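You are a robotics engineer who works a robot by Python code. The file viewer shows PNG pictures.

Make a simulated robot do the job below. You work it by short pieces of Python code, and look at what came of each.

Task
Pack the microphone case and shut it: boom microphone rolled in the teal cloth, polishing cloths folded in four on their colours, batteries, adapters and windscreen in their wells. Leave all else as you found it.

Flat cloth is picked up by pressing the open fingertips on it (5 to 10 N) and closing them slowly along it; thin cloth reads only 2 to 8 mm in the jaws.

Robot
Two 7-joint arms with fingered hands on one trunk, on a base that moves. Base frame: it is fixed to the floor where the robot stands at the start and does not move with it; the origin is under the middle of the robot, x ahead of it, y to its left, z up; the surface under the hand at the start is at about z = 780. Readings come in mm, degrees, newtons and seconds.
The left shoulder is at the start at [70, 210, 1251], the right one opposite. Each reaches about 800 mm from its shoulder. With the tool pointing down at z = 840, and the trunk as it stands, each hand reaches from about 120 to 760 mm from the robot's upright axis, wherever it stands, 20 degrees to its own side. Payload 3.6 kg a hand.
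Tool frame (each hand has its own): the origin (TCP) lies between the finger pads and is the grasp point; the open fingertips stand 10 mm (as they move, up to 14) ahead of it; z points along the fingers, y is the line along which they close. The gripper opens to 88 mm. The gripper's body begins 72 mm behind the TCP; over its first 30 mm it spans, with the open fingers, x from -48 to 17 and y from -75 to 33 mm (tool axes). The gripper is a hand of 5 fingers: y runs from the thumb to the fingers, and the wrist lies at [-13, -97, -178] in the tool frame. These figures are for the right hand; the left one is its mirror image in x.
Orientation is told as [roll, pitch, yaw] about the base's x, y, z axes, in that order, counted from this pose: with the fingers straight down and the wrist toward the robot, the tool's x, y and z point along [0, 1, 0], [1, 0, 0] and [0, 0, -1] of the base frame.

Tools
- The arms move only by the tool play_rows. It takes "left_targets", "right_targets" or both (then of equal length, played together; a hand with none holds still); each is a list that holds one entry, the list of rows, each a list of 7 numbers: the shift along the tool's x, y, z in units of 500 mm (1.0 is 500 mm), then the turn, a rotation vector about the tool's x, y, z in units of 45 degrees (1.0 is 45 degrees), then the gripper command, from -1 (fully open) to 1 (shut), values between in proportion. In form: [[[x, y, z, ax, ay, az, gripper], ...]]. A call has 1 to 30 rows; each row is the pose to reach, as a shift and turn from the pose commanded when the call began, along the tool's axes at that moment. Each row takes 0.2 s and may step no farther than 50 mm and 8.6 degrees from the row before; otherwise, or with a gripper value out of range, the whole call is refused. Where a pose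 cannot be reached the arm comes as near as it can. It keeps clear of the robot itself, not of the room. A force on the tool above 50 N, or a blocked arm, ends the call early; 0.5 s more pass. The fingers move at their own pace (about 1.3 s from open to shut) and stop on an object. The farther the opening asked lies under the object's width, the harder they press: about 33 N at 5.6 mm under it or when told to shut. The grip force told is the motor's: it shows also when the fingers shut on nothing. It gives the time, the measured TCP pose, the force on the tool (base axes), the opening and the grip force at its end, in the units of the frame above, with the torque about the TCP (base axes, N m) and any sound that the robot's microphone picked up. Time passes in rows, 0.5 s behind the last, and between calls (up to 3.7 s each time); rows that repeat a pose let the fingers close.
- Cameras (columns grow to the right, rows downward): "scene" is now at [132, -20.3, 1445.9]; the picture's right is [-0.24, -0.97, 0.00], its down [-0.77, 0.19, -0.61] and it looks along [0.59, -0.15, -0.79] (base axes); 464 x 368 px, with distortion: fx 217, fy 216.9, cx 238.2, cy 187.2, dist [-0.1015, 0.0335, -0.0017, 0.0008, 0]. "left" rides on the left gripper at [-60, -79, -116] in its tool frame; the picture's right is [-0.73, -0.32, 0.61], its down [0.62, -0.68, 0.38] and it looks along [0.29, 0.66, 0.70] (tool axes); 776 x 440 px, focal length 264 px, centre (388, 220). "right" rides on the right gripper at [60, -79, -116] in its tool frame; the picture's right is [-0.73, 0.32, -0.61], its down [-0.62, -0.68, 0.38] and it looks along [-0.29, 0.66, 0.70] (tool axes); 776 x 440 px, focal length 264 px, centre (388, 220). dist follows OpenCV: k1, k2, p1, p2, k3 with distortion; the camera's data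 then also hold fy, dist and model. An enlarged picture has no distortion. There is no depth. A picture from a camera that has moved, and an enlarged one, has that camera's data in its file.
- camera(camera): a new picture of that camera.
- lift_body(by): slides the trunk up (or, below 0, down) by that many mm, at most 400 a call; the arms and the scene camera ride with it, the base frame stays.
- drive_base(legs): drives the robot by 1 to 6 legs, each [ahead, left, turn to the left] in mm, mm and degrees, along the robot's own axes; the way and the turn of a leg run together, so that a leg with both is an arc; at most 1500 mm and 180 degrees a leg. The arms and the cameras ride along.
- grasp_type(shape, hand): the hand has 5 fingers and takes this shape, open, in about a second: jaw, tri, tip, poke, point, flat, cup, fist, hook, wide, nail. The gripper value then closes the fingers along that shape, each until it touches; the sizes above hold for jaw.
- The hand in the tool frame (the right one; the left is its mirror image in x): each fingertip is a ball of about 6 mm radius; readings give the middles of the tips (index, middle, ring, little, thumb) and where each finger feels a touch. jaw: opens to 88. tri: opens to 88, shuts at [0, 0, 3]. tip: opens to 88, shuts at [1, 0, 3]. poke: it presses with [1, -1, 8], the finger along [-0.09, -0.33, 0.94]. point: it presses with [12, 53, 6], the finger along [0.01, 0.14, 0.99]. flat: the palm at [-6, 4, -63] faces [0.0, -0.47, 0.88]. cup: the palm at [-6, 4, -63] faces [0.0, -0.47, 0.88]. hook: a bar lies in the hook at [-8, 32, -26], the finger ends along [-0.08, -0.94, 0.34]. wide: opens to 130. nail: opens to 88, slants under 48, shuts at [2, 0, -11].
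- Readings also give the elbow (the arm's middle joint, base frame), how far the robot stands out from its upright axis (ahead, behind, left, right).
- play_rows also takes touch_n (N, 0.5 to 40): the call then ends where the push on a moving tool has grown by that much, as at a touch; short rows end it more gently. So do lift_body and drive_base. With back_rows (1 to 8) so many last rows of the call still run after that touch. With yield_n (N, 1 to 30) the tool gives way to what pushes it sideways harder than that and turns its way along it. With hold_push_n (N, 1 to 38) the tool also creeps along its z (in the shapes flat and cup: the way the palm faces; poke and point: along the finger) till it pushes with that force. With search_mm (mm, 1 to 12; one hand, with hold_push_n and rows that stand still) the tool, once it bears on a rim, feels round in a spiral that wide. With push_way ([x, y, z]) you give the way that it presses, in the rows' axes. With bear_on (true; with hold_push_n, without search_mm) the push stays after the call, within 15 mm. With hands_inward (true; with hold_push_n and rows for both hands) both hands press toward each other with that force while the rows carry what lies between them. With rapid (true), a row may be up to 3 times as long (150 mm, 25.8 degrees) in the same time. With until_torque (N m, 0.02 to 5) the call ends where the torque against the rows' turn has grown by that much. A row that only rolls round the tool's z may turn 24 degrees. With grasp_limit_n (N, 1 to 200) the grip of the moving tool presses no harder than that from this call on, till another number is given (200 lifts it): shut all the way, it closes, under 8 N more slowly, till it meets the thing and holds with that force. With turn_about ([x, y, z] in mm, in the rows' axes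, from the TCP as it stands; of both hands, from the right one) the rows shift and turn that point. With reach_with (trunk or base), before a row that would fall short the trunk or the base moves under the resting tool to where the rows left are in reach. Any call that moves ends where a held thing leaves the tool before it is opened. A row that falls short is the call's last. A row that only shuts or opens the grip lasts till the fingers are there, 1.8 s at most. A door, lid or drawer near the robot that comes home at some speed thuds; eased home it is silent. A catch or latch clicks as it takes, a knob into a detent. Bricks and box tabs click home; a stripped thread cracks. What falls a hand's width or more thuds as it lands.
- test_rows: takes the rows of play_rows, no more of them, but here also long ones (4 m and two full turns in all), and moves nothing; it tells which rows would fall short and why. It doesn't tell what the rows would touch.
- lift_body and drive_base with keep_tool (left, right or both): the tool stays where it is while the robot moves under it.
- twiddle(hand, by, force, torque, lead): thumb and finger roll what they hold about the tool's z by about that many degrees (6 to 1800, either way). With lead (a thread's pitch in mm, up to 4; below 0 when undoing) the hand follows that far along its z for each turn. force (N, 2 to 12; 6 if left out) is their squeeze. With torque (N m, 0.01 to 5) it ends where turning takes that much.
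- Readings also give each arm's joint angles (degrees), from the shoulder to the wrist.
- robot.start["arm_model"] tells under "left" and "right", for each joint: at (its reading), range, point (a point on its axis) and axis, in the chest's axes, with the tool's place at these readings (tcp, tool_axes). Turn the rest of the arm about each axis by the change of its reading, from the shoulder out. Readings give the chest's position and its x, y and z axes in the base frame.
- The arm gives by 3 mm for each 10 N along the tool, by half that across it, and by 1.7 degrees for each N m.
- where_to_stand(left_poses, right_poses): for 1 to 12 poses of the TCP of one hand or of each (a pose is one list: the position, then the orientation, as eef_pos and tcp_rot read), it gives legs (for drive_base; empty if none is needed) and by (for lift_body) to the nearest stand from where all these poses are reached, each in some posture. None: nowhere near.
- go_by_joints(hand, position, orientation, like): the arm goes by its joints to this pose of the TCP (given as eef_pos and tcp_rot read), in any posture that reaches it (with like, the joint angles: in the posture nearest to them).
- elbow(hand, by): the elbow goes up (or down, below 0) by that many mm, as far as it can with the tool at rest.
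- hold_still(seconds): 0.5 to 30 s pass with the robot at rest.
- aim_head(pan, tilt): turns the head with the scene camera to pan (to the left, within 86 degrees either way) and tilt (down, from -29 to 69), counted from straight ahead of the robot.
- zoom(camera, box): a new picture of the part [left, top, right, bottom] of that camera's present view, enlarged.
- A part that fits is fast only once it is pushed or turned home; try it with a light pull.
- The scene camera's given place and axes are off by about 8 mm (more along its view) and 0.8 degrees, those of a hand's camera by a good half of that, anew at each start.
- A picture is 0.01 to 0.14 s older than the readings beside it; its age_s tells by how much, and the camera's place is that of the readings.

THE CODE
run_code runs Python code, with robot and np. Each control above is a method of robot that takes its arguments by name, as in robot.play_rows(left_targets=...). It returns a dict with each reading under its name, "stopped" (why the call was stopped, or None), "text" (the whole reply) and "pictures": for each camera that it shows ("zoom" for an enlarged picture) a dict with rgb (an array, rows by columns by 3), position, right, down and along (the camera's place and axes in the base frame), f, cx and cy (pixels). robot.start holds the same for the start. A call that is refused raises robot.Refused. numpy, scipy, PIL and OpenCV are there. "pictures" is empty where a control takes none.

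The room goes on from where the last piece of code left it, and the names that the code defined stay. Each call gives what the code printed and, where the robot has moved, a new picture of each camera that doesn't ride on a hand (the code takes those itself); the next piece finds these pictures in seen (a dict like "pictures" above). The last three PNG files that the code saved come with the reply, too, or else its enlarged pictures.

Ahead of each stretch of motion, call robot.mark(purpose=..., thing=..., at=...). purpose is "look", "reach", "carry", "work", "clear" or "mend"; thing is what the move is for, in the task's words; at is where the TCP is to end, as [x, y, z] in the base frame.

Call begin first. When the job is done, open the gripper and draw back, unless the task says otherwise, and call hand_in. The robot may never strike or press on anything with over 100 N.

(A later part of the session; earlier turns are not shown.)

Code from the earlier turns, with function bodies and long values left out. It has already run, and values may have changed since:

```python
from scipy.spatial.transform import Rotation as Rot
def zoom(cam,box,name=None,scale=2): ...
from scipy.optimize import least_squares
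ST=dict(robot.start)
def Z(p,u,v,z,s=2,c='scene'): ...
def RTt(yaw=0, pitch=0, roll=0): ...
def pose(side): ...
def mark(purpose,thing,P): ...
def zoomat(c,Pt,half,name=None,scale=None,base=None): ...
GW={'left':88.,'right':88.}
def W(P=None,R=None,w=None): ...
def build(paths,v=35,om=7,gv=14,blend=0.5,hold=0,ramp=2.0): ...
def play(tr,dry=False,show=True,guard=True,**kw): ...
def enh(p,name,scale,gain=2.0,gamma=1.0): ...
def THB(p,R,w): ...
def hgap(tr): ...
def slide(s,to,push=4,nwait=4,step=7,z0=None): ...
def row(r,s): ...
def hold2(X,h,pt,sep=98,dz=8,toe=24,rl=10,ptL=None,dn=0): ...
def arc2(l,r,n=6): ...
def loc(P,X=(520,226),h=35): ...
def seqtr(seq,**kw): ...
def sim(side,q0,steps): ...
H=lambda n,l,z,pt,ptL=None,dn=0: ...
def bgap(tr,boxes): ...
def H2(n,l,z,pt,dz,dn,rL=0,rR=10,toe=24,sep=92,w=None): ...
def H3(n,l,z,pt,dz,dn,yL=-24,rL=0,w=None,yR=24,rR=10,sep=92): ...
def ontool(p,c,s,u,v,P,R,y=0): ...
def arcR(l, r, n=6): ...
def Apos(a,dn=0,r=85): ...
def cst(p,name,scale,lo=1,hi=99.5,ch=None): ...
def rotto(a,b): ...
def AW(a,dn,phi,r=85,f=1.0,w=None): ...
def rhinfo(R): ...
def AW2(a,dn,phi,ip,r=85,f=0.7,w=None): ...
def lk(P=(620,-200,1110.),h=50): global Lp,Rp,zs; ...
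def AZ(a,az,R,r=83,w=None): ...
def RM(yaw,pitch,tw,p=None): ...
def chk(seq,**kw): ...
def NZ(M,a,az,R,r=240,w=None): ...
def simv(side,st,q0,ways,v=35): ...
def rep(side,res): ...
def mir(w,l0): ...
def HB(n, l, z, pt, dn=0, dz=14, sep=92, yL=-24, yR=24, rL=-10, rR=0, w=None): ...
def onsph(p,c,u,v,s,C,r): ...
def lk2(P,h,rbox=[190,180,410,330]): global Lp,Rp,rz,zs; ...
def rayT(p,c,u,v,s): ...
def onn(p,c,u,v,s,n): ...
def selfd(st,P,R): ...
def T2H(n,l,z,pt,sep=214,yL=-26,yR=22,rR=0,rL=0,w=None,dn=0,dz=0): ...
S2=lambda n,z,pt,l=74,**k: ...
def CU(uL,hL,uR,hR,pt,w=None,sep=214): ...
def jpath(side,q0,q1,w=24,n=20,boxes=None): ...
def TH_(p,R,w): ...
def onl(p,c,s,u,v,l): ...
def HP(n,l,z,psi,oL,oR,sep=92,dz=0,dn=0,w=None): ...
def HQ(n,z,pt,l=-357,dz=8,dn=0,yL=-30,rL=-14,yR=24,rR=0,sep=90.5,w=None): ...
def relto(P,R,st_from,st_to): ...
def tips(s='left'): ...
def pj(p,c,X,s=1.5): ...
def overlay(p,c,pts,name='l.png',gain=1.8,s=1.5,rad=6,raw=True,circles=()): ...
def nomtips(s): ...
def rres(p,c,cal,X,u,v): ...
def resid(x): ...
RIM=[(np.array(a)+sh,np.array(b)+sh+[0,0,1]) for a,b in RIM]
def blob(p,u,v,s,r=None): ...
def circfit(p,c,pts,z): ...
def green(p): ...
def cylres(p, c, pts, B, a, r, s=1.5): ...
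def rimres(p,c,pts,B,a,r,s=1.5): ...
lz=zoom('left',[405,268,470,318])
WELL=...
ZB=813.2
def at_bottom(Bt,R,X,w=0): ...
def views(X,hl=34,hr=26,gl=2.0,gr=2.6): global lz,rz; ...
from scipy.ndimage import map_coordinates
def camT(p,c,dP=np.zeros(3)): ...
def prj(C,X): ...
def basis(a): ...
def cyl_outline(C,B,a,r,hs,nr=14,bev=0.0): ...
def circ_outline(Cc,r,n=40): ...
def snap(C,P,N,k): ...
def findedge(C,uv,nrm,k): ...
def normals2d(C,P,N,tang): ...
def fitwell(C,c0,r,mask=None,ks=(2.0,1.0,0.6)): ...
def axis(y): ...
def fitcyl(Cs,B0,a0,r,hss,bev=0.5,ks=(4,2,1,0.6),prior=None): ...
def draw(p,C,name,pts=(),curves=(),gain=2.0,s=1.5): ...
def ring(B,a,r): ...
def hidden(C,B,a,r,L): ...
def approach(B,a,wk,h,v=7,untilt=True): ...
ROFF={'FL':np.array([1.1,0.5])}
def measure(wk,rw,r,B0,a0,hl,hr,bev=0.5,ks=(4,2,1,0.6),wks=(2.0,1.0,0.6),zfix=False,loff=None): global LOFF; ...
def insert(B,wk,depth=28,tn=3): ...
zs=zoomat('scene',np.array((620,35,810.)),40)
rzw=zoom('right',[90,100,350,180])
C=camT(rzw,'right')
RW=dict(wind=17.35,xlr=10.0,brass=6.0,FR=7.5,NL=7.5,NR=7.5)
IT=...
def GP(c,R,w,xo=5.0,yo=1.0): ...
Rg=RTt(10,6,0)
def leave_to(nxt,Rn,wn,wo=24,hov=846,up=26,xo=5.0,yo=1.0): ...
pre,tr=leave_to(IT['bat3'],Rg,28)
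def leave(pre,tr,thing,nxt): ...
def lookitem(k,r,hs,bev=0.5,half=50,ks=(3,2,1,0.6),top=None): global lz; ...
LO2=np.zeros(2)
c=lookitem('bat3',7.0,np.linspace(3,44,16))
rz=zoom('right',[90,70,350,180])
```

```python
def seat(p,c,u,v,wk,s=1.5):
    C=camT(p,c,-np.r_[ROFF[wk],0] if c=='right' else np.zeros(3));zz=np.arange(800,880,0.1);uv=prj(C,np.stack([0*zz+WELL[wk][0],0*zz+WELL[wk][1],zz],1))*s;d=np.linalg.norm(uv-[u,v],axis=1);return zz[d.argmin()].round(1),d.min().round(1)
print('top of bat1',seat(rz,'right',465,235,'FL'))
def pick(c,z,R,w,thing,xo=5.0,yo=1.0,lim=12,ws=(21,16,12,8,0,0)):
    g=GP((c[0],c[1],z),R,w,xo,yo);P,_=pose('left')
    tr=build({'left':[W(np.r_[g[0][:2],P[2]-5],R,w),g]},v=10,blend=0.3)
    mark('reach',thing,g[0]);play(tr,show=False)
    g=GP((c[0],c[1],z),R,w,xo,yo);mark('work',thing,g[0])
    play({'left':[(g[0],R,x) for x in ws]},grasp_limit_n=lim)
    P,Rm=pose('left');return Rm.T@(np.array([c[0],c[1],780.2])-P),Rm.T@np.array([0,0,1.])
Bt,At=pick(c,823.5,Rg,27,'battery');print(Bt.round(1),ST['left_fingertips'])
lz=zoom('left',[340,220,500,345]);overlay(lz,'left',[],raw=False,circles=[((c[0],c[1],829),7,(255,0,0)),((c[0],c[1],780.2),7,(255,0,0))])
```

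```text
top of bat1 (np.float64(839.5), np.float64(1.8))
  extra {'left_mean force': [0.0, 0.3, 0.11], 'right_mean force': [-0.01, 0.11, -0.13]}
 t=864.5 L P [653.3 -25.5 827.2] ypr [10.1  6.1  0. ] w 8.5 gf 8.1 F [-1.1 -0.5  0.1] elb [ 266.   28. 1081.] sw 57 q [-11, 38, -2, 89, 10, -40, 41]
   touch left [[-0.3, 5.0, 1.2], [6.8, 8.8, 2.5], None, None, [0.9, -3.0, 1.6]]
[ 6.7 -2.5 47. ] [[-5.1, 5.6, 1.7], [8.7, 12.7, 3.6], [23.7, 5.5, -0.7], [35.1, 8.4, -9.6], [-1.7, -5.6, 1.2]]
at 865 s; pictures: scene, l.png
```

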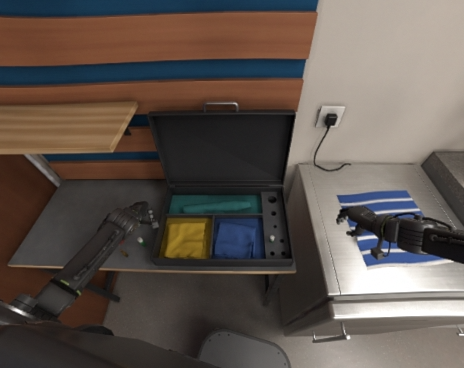

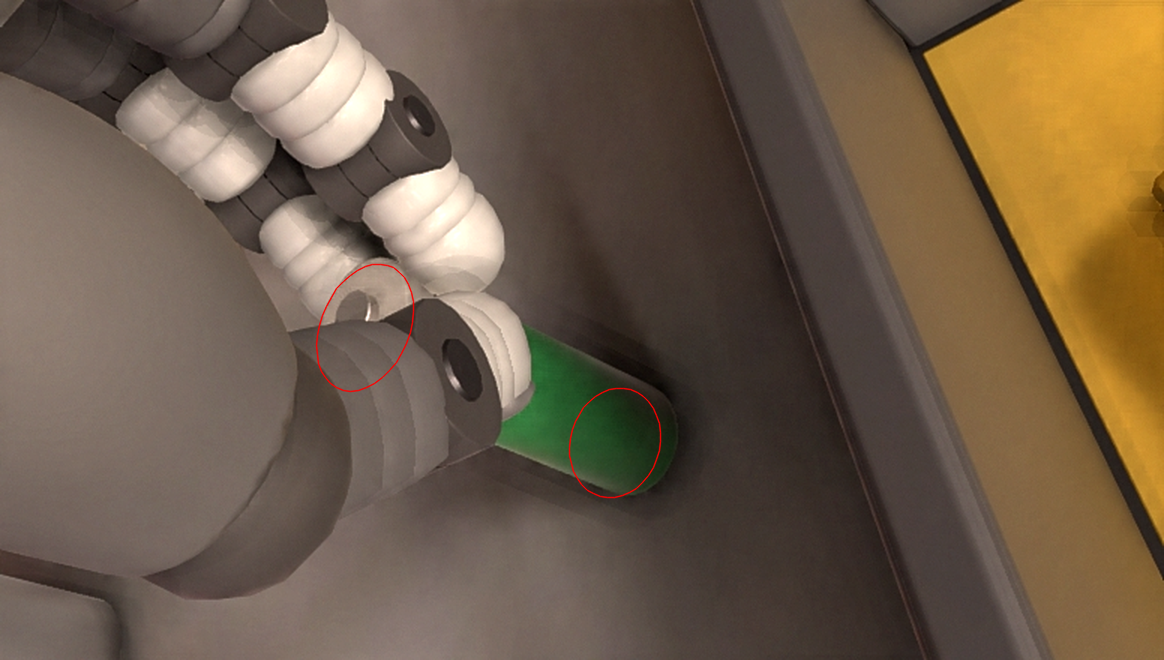

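```python
def carry(Bt,wk,Rw,h=13,zt=858,thing='battery',go_=True):
    P,R=pose('left');b=P+R@Bt;e=np.array(WELL[wk])
    Rm=Rot.from_rotvec(0.8*Rot.from_matrix(Rw@R.T).as_rotvec()).as_matrix()@R
    ways=[at_bottom(Bt,R,(b[0],b[1],822)),at_bottom(Bt,R,(*(0.93*b[:2]+0.07*e),zt)),at_bottom(Bt,Rm,(*(0.16*b[:2]+0.84*e),zt+2)),at_bottom(Bt,Rw,(*(0.02*b[:2]+0.98*e),zt-10)),at_bottom(Bt,Rw,(*e,ZB+h))]
    tr=build({'left':ways},v=32,hold=1,blend=0.4,ramp=3);chk(tr);print(bgap(tr,RIM));print([(p+R_@Bt).round().tolist() for p,R_,w in tr['left']])
    return tr
Rw=RTt(-18,6,0);tr=carry(Bt,'NR',Rw);t=play(tr,dry=True)
```

```text
n 22 hgap (91, 19, (15, 15))
  left err 0.0 elb [ 278. -191. 1021.    5.] q [  6.  -1. -45.  94. -26. -68.  46.] qmin [-14.  -1. -45.  90. -26. -74.  41.] qmax [  6.  41.   2. 118.  13. -41.  46.]
{'left': (24.8, 20.0, 2.0, 0.0)}
[[655.0, -19.0, 786.0], [655.0, -19.0, 802.0], [653.0, -24.0, 825.0], [648.0, -43.0, 848.0], [641.0, -70.0, 858.0], [633.0, -100.0, 858.0], [625.0, -131.0, 858.0], [618.0, -161.0, 859.0], [610.0, -191.0, 859.0], [602.0, -222.0, 859.0], [594.0, -252.0, 859.0], [586.0, -283.0, 859.0], [578.0, -313.0, 859.0], [570.0, -344.0, 860.0], [562.0, -374.0, 860.0], [554.0, -405.0, 860.0], [546.0, -435.0, 857.0], [539.0, -465.0, 852.0], [533.0, -487.0, 844.0], [531.0, -494.0, 832.0], [530.0, -497.0, 826.0], [530.0, -497.0, 826.0]]
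22 rows; reach ok
  left elbow l range -191.0 51.0 end elb [ 278. -191. 1021.] sw 5.0 maxerr 0.0 q [  6.  -1. -45.  94. -26. -68.  46.]
at 865 s; pictures: scene
```

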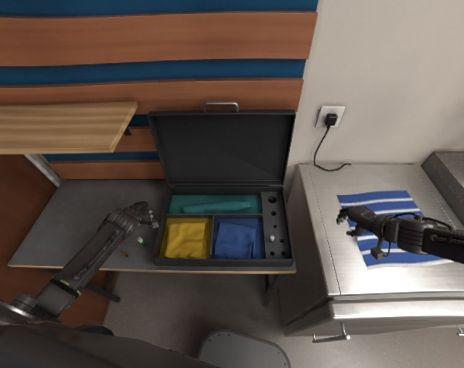

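```python
mark('carry','battery',tr['left'][-1][0]);play(tr)
def predB(Bt,At):
    P,R=pose('left');return P+R@Bt,R@At
views((*WELL['NR'],833),45,34)
B0,a0=predB(Bt,At);print(B0.round(1))
LOFF=np.array([-1.2,-1.6])
B,a=measure('NR',7.5,7.0,B0,a0,np.linspace(2,24,12),np.linspace(2,22,12),ks=(4,2,1,0.6))
```

```text
t=870.0 L P [ 525.8 -499.1  874.8] ypr [-17.9   5.9   0. ] w 4.9 gf 5.8 F [0.1 0.4 0.9] elb [ 273. -198. 1021.] sw 4 q [6, -1, -45, 95, -27, -68, 46]
   touch left [None, [8.7, 7.2, 4.2], None, None, [3.3, -5.2, 2.4]]
[ 530.  -493.4  827.8]
  L sees well off [ 0.3 -0.3] r 7.55 n 27 res 0.02
  bottom off [-0.1  4.8 15. ] tilt deg (n,l) [-2.4 -1. ] r 7.02 res 0.04
at 870 s; pictures: scene, l.png, r.png
```

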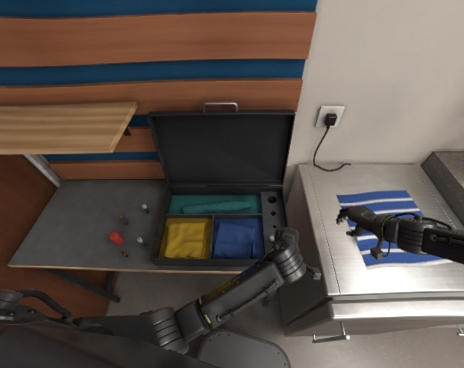

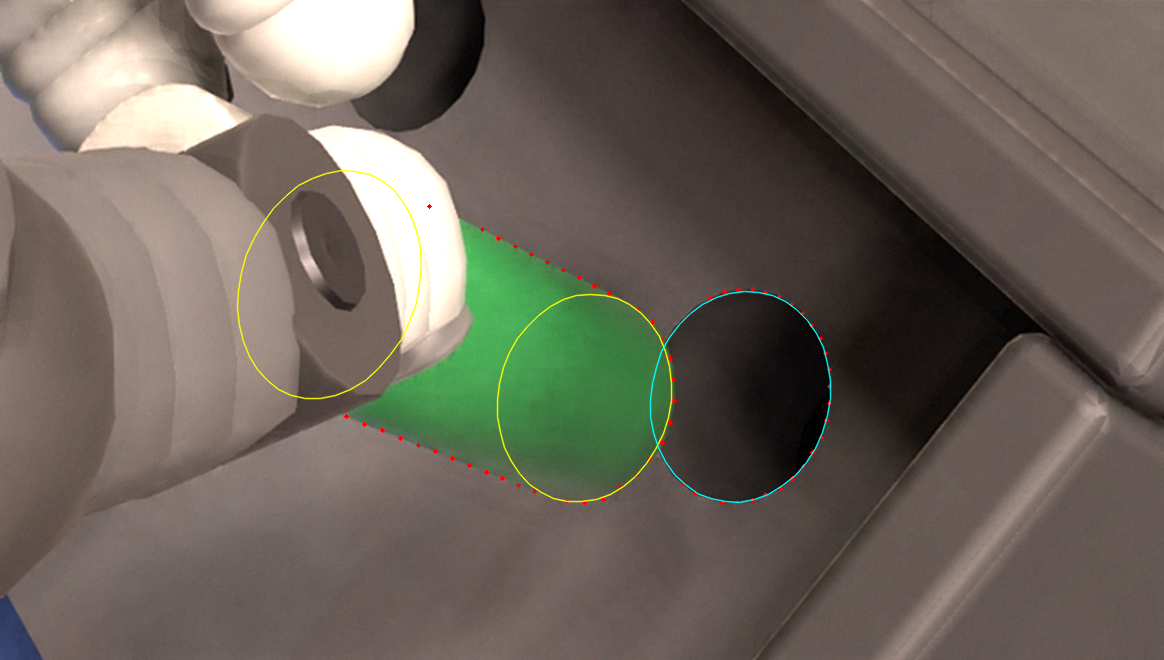

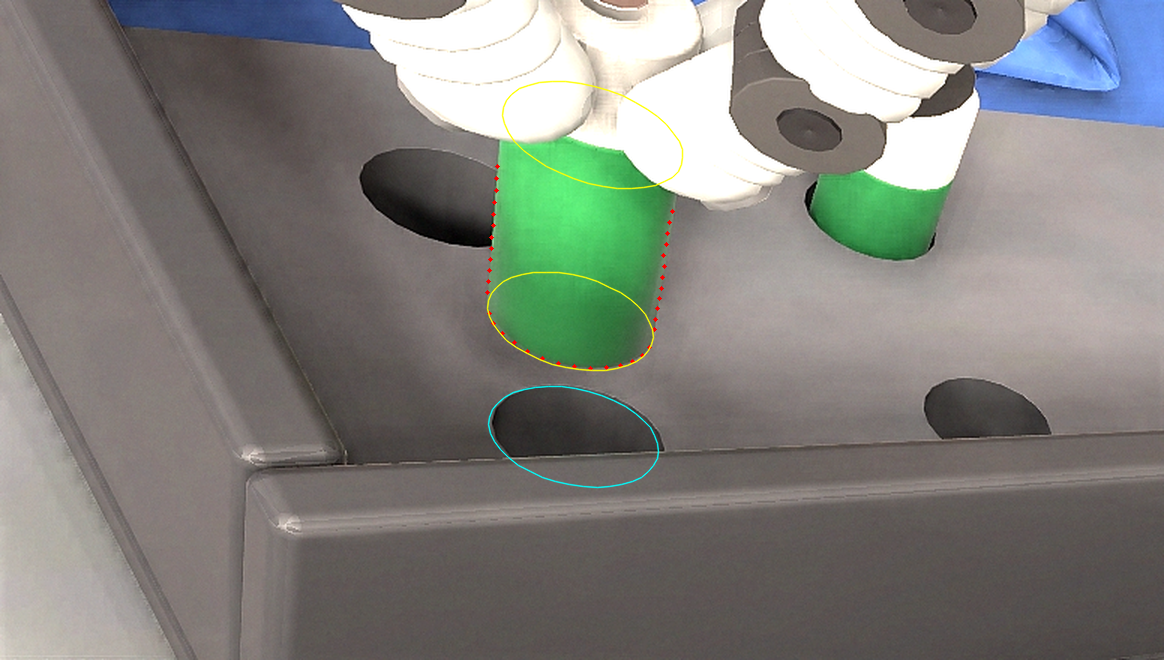

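```python
def refitR(wk,rw,B,a,r):
    C=camT(rz,'right');c0=np.array(WELL[wk]);w,E,mm=fitwell(C,c0+ROFF[wk],rw+0.07,hidden(C,B+np.r_[ROFF[wk],0],a,r+0.5,50),(0.7,0.5));d=w[:2]-c0-ROFF[wk];print('  R refit',d.round(2),len(E),mm.round(2))
    if len(E)>=12 and mm<0.05 and np.linalg.norm(d)<0.9: ROFF[wk]=w[:2]-c0
refitR('NR',7.5,B,a,7.0);B,a=measure('NR',7.5,7.0,B,a,np.linspace(2,22,12),np.linspace(2,22,12),ks=(1,0.6),wks=(0.8,0.5))
tr,X,a1=approach(B,a,'NR',3)
mark('carry','battery',tr['left'][-1][0]);play(tr)
views((*WELL['NR'],825),40,30)
B,a=measure('NR',7.5,7.0,X,a1,np.linspace(4,22,12),np.linspace(5,22,12),ks=(1.4,0.9,0.5),wks=(1.0,0.5),zfix=True)
```

```text
R refit [ 0.4 -0. ] 25 0.05
  L sees well off [ 0.3 -0.2] r 7.57 n 31 res 0.03
  bottom off [-0.7  4.6 15.3] tilt deg (n,l) [-2.3 -0.9] r 7.01 res 0.03
 t=871.2 L P [ 528.1 -503.1  862.7] ypr [-18.    4.1  -1.6] w 4.9 gf 5.5 F [-0.3  0.4 -0.1] elb [ 280. -201. 1024.] sw 5 q [7, -1, -45, 92, -24, -67, 47]
   touch left [None, [9.3, 7.5, 4.7], None, None, [2.8, -4.8, 2.9]]
  L sees well off [-0.3  0.3] r 7.04 n 17 res 0.02
  bottom off [-0.4 -0.1  3. ] tilt deg (n,l) [-2.3 -0.9] r 6.98 res 0.05
at 871 s; pictures: scene, l.png, r.png
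```

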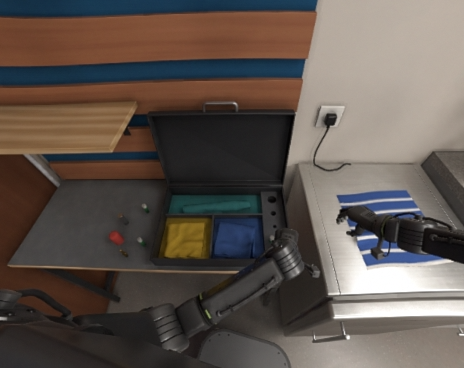

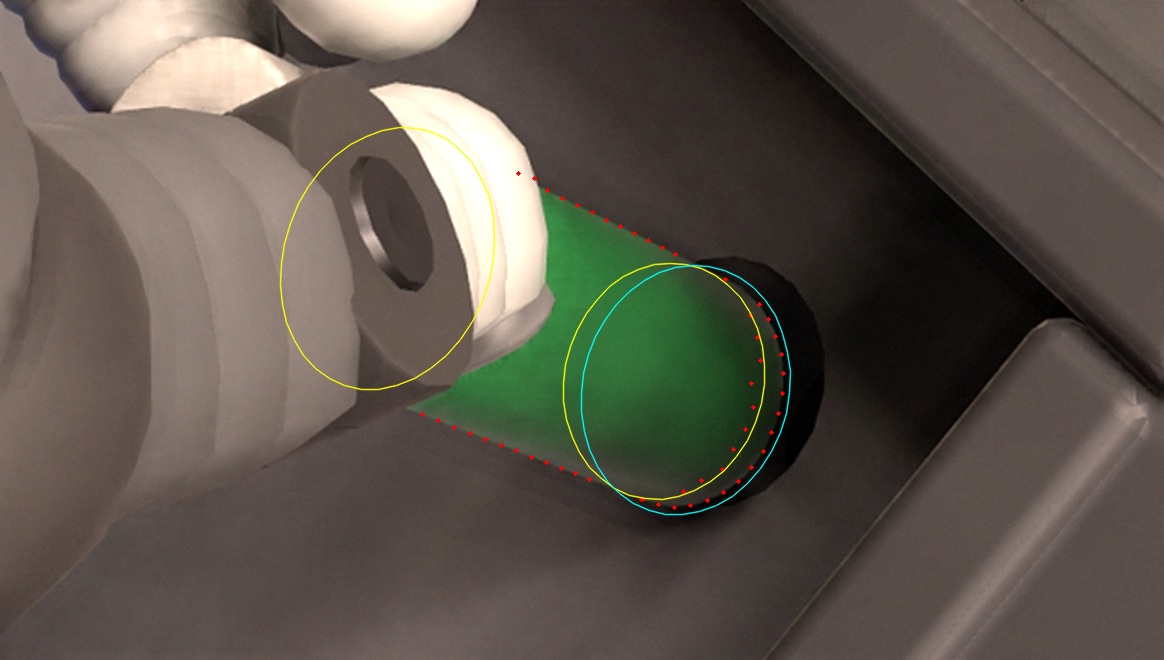

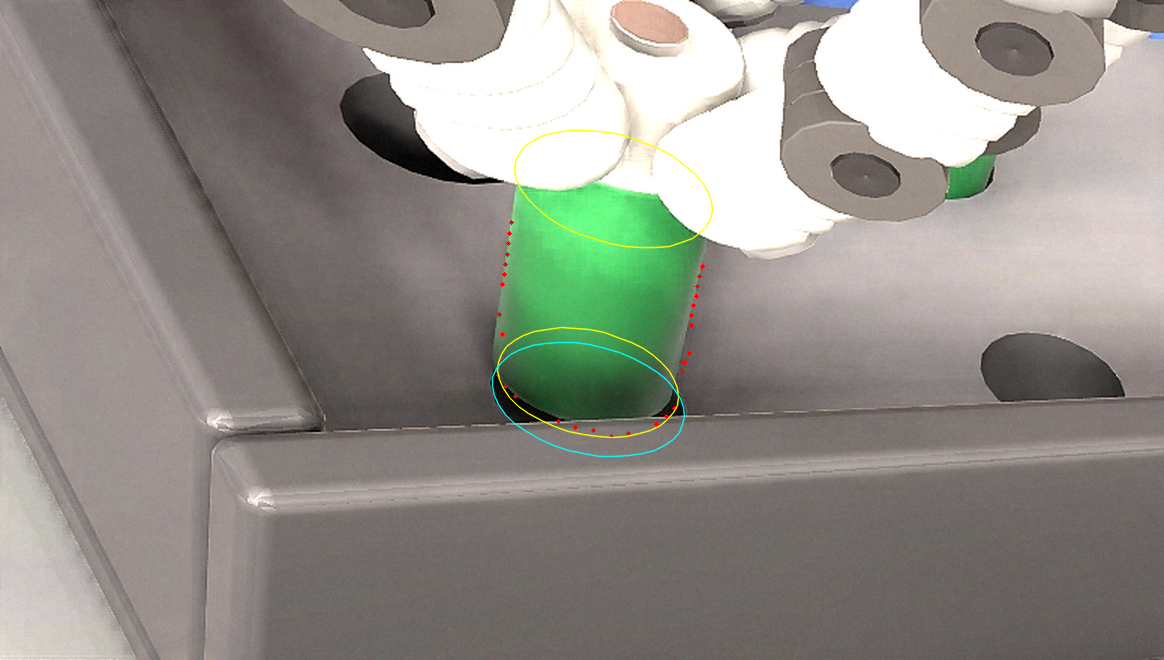

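```python
def fitwell(C,c0,r,mask=None,ks=(2.0,1.0,0.6),grid=2.5):
    G=C['im'].mean(2);LG=np.log(G+4);P0_,N=circ_outline(np.r_[c0,ZB],r,60);ok0=mask(None,P0_) if mask else np.ones(60,bool)
    def samp(X): uv=prj(C,X);return map_coordinates(LG,[uv[:,1]-.5,uv[:,0]-.5],order=1,mode='nearest')
    bst=None
    for dx in np.arange(-grid,grid+.01,0.2):
        for dy in np.arange(-grid,grid+.01,0.2):
            P=P0_+[dx,dy,0];sc=np.clip(samp(P+0.3*N)-samp(P-0.3*N),-0.3,0.3)[ok0].sum()
            if bst is None or sc>bst[0]: bst=(sc,dx,dy)
    x=np.r_[np.array(c0)+bst[1:],r]
    for k in (0.5,0.4):
        P,N=circ_outline(np.r_[x[:2],ZB],x[2],60);uv,nr=normals2d(C,P,N,np.cross([0,0,1],N));sc=C['f']/np.linalg.norm(P[0]-C['O'])
        E,ok=findedge(C,uv,nr,k*sc*0.8);ok&=ok0&((samp(P+0.3*N)-samp(P-0.3*N))>0.05)
        f=lambda y:np.r_[(((prj(C,circ_outline(np.r_[y[:2],ZB],y[2],60)[0])-E)*nr).sum(1)/sc)[ok],(y[2]-r)*3]
        so=least_squares(f,x,loss='cauchy',f_scale=0.12);x=so.x
    return x,E[ok],np.median(abs(so.fun))
LOFF=np.array([0.3,-0.2])
B,a=measure('NR',7.5,7.0,X+[0,0,0.5],a1,np.linspace(4,20,12),np.linspace(5,22,12),ks=(1.2,0.9,0.5),zfix=True)
```

```text
L sees well off [-1.8 -1.6] r 7.51 n 25 res 0.03
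  bottom off [-0.5  1.1  2.7] tilt deg (n,l) [0.7 0.5] r 6.94 res 0.04
at 871 s; pictures: l.png, r.png
```

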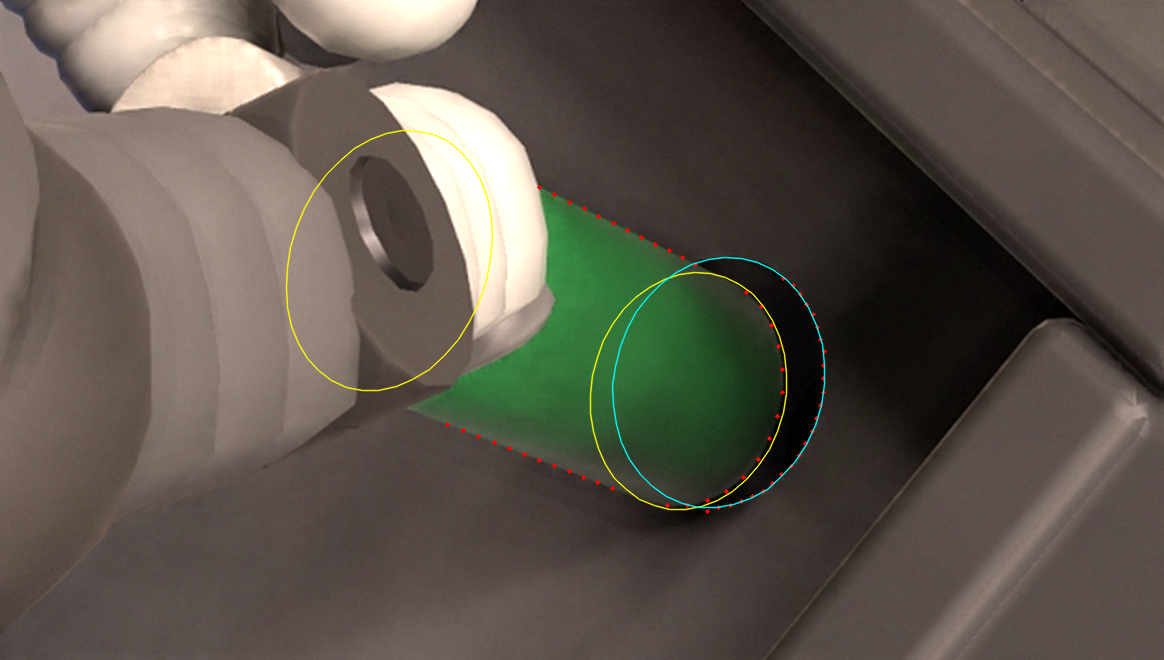

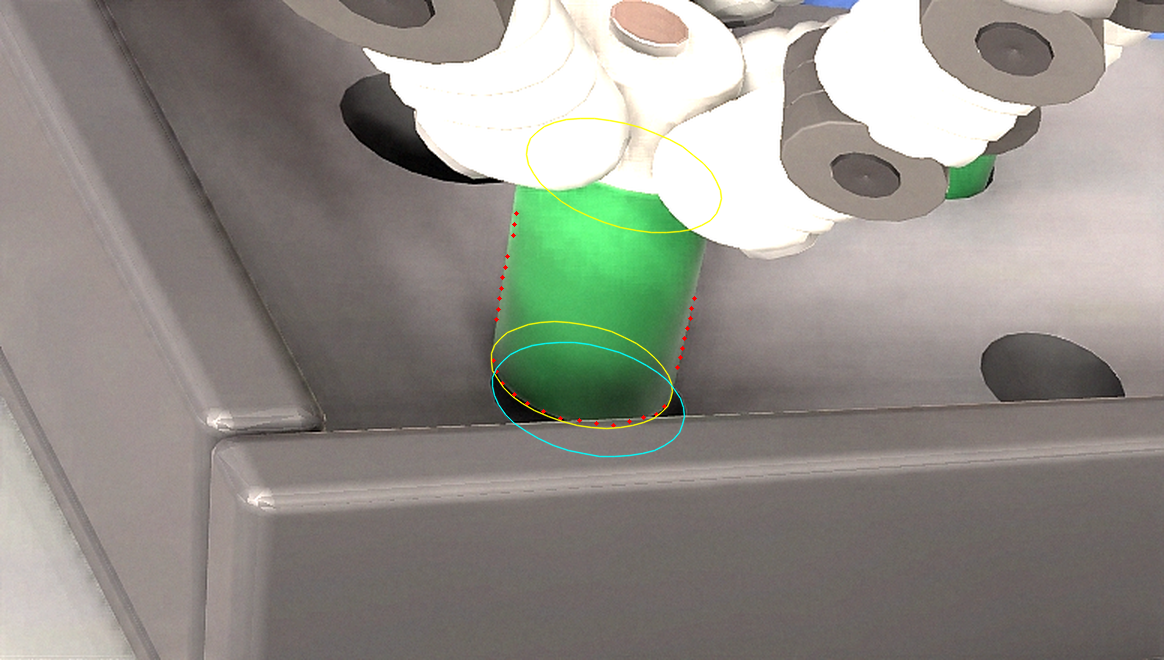

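```python
def insert(B,wk,depth=28,tn=3):
    P,R=pose('left');d=np.r_[np.array(WELL[wk])-B[:2],0];h=B[2]-ZB
    n=int(np.ceil((depth-1)/2.8));zs_=[0.2,0.7,max(1.2,h-0.7)]+list(np.linspace(h+1,h+depth,n+1))
    tr={'left':[(P+d-[0,0,z],R,0) for z in zs_]}
    mark('carry',THING,tr['left'][-1][0])
    r=play(tr,touch_n=tn);print('depth',(P[2]-pose('left')[0][2]-h).round(1));return r
THING='battery'
r=insert(B,'NR',15)
views((*WELL['NR'],828),40,34)
```

```text
t=873.5 L P [ 527.5 -504.6  843.7] ypr [-17.9   4.3  -1.5] w 4.9 gf 5.5 F [-0.4  0.3  0.1] elb [ 278. -200. 1021.] sw 5 q [7, -1, -45, 89, -25, -63, 48]
   touch left [None, [8.8, 7.1, 4.7], None, None, [2.8, -5.2, 3.2]]
depth 16.3
at 873 s; pictures: scene, l.png, r.png
```

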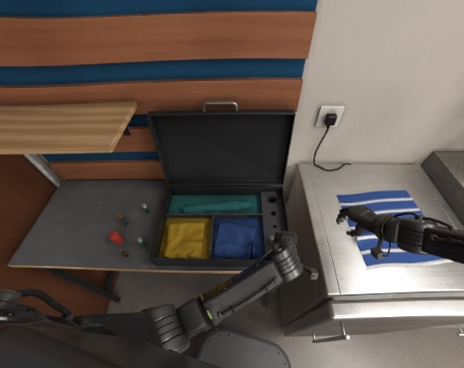

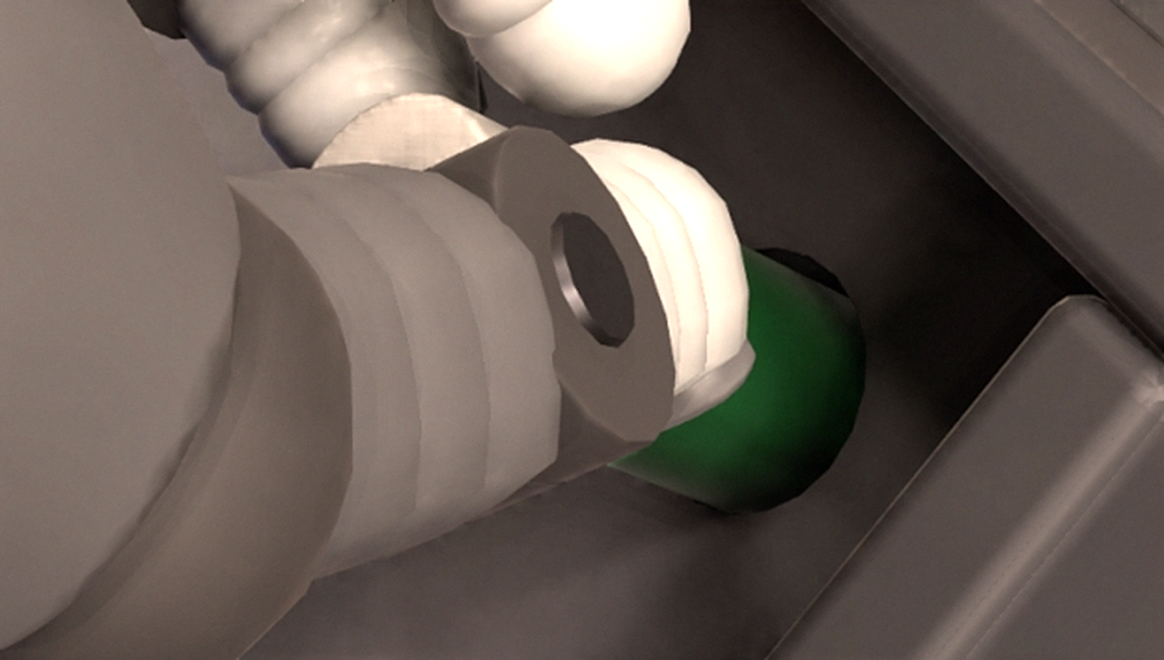

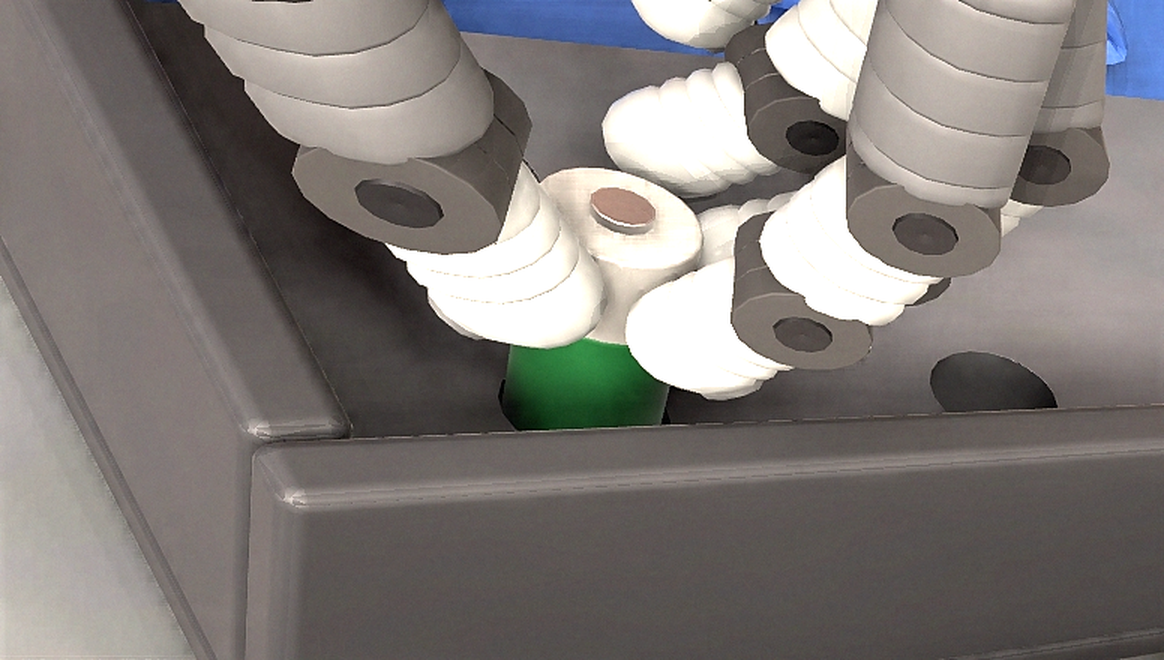

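```python
pre,tr=leave_to(IT['bat2'],Rg,27,wo=20,up=22)
P,R=pose('left');pre=[(P,R,12),(P+[0,0,0.5],R,18),(P+[0,0,2],R,20)]
chk(tr);print(bgap(tr,RIM))
leave(pre,tr,'battery','battery')
LO2=np.array([0.3,-1.5]);c=lookitem('bat2',7.0,np.linspace(3,40,16))
rz=zoom('right',[90,70,350,180]);enh(rz,'r.png',1.5,2.4)
```

```text
n 21 hgap (97, 0, (15, 15))
  left err 0.0 elb [ 319.   43. 1101.   60.] q [  1.  44.  -6.  77.  22. -39.  34.] qmin [ -4.  -1. -45.  77. -24. -70.  34.] qmax [  7.  44.  -4. 112.  22. -39.  47.]
{'left': (5.0, 0.0, 2.0, 0.0)}
 t=880.8 L P [711.2   8.5 846.3] ypr [ 9.8  5.7 -0.1] w 27.7 gf 0.0 F [ 0.8 -0.7  0.6] elb [ 314.   35. 1099.] sw 60 q [1, 44, -6, 77, 22, -38, 33]
bat2 at [711.2  12.7 780.2] shift [-0.1 -1.8] r 7.02 res 0.06
at 881 s; pictures: scene, l.png, r.png
```

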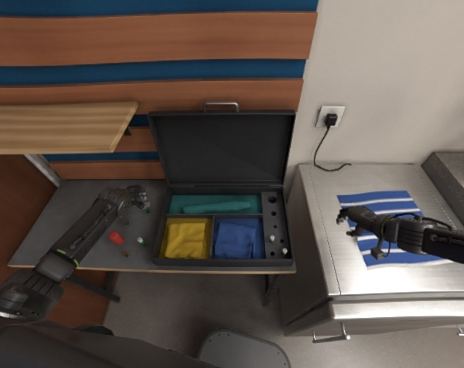

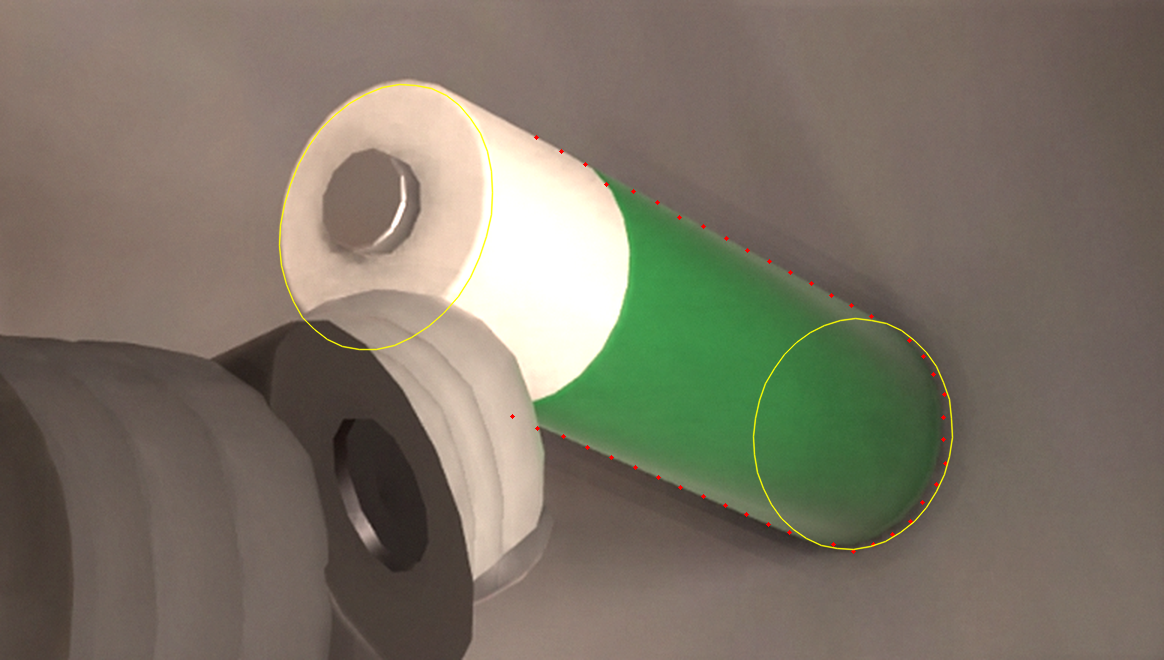

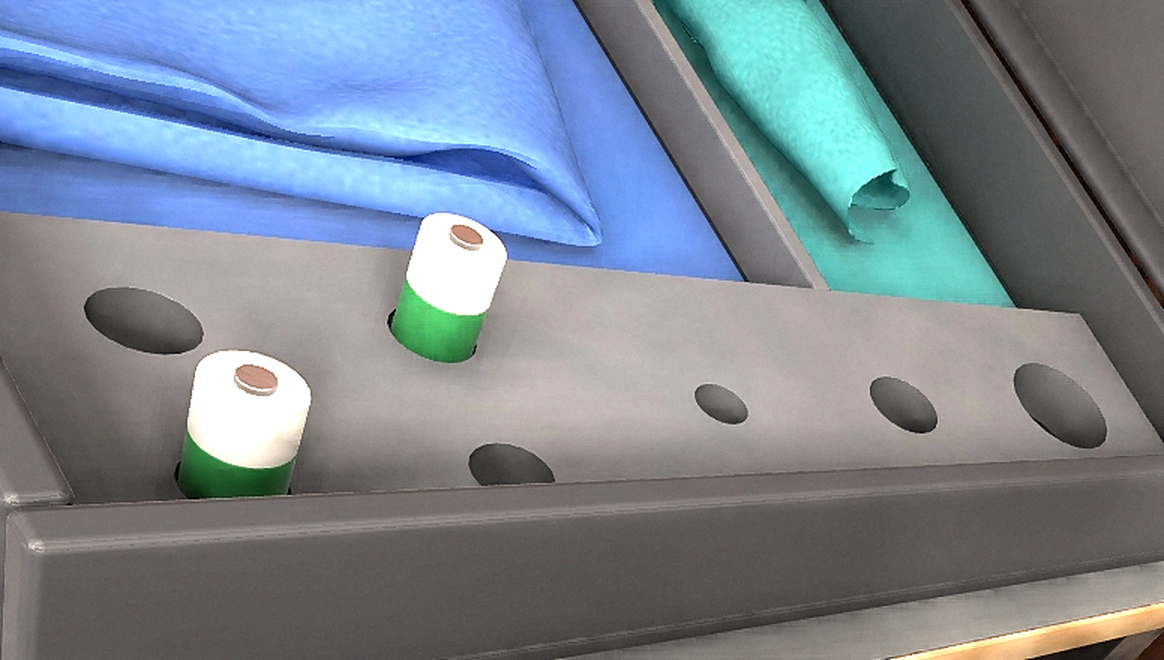

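```python
print('top NR',seat(rz,'right',256,378,'NR'))
Bt,At=pick(c,823.5,Rg,27,'battery');print(Bt.round(1),ST['left_fingertips'])
assert ST['left_finger_force']>4 and ST['left_gripper_width']>4
tr=carry(Bt+[0.5,0,0],'FR',RTt(-20,5,0),zt=862)
mark('carry','battery',tr['left'][-1][0]);play(tr)
views((*WELL['FR'],833),45,34)
B0,a0=predB(Bt,At);print(B0.round(1));LOFF=np.array([-0.8,-0.8])
B,a=measure('FR',7.5,7.0,B0,a0,np.linspace(2,22,12),np.linspace(2,22,12),ks=(4,2,1,0.6))
```

```text
top NR (np.float64(839.3), np.float64(3.7))
  extra {'left_mean force': [-0.03, -0.1, 0.27], 'right_mean force': [-0.09, 0.01, 0.05]}
 t=884.7 L P [711.9   6.1 825.3] ypr [10.4  6.2  0.4] w 10.1 gf 12.3 F [-0.4 -0.3  0. ] elb [ 321.   20. 1092.] sw 58 q [2, 41, -7, 73, 19, -35, 34]
   touch left [[-1.7, 3.4, 1.7], [8.0, 10.5, 3.5], None, None, [1.5, -1.3, 1.1]]
[ 6.3 -4.4 44.9] [[-4.9, 5.7, 0.9], [10.1, 12.5, 3.6], [23.1, 6.6, 0.7], [35.7, 7.7, -9.9], [-2.1, -5.2, -0.5]]
n 23 hgap (92, 20, (15, 15))
  left err 0.0 elb [ 322. -193. 1032.   13.] q [ 14.   1. -45.  88. -17. -66.  44.] qmin [ -3.   1. -45.  74. -17. -73.  34.] qmax [ 14.  45.  -3. 110.  20. -37.  44.]
{'left': (22.6, 21.0, 2.0, 0.0)}
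[[711.0, 13.0, 786.0], [711.0, 13.0, 802.0], [710.0, 8.0, 826.0], [704.0, -12.0, 849.0], [698.0, -37.0, 862.0], [689.0, -68.0, 862.0], [681.0, -99.0, 862.0], [673.0, -130.0, 863.0], [665.0, -160.0, 863.0], [657.0, -191.0, 863.0], [649.0, -222.0, 863.0], [640.0, -253.0, 863.0], [632.0, -283.0, 863.0], [624.0, -314.0, 863.0], [616.0, -345.0, 864.0], [608.0, -376.0, 864.0], [599.0, -407.0, 864.0], [591.0, -437.0, 860.0], [583.0, -467.0, 855.0], [578.0, -488.0, 846.0], [576.0, -495.0, 832.0], [575.0, -497.0, 826.0], [575.0, -497.0, 826.0]]
STOPPED: stopped in row 17 (left hand): the held thing left the tool; the commanded pose is now the measured one
 t=888.5 L P [ 612.2 -357.7  911. ] ypr [-10.3   5.5   0.4] w 0.0 gf 5.1 F [-0.1  0.4  0.1] elb [ 315. -105. 1032.] sw 24 q [8, 17, -32, 108, -9, -72, 42]
[ 613.3 -351.1  865.9]
  L sees well off [2.  1.5] r 7.47 n 60 res 0.04
  bottom off [ 38.  145.7  52.7] tilt deg (n,l) [ 0.7 -0.1] r 7.0 res 0.0
at 889 s; pictures: scene, l.png, r.png
```

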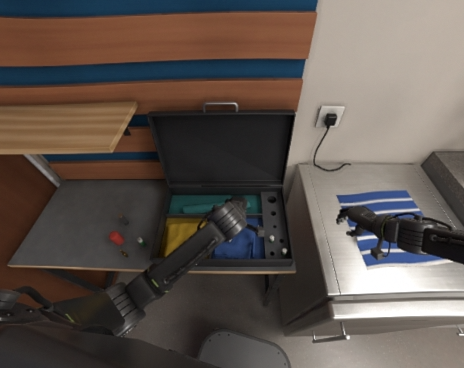

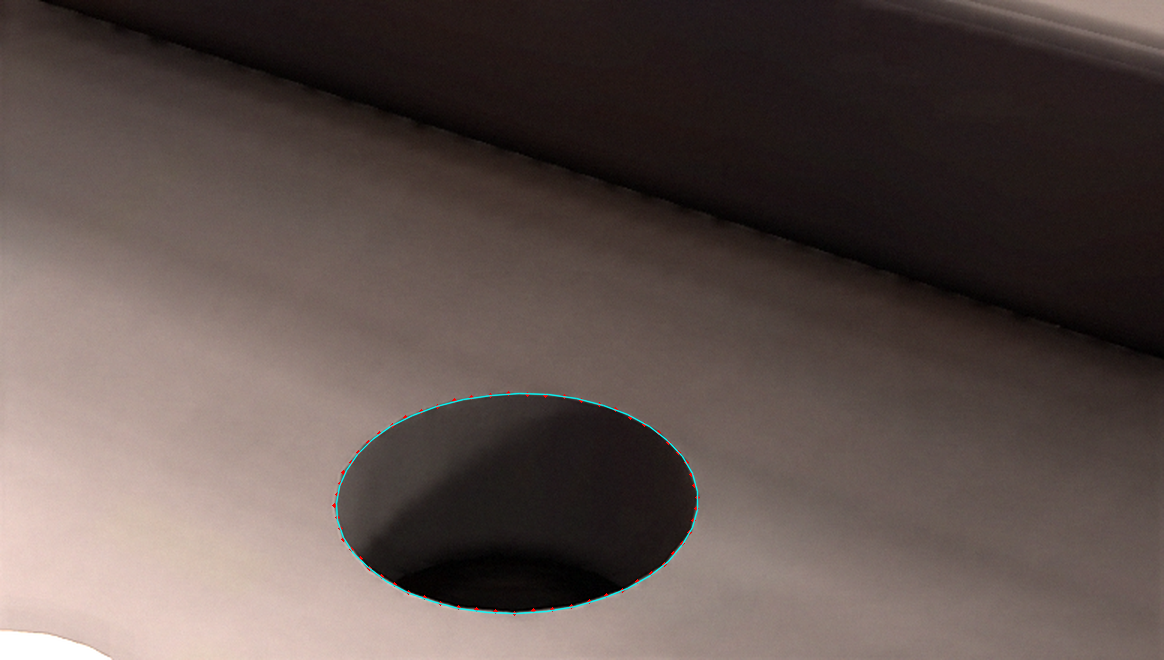

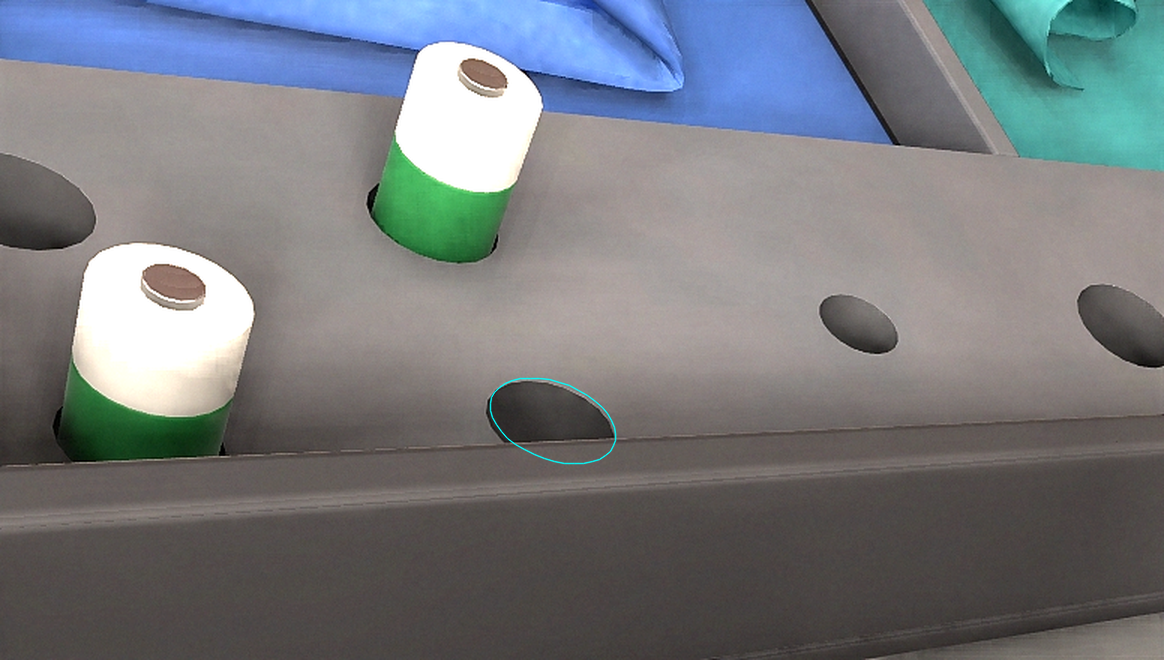

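```python
print([l for l in ST['text'].split('\n') if 'sound' in l.lower() or 'hear' in l.lower() or 'thud' in l.lower()])
lk((620,-280,810),60)
```

```text
[]
at 889 s; pictures: s.png, l.png, r.png
```

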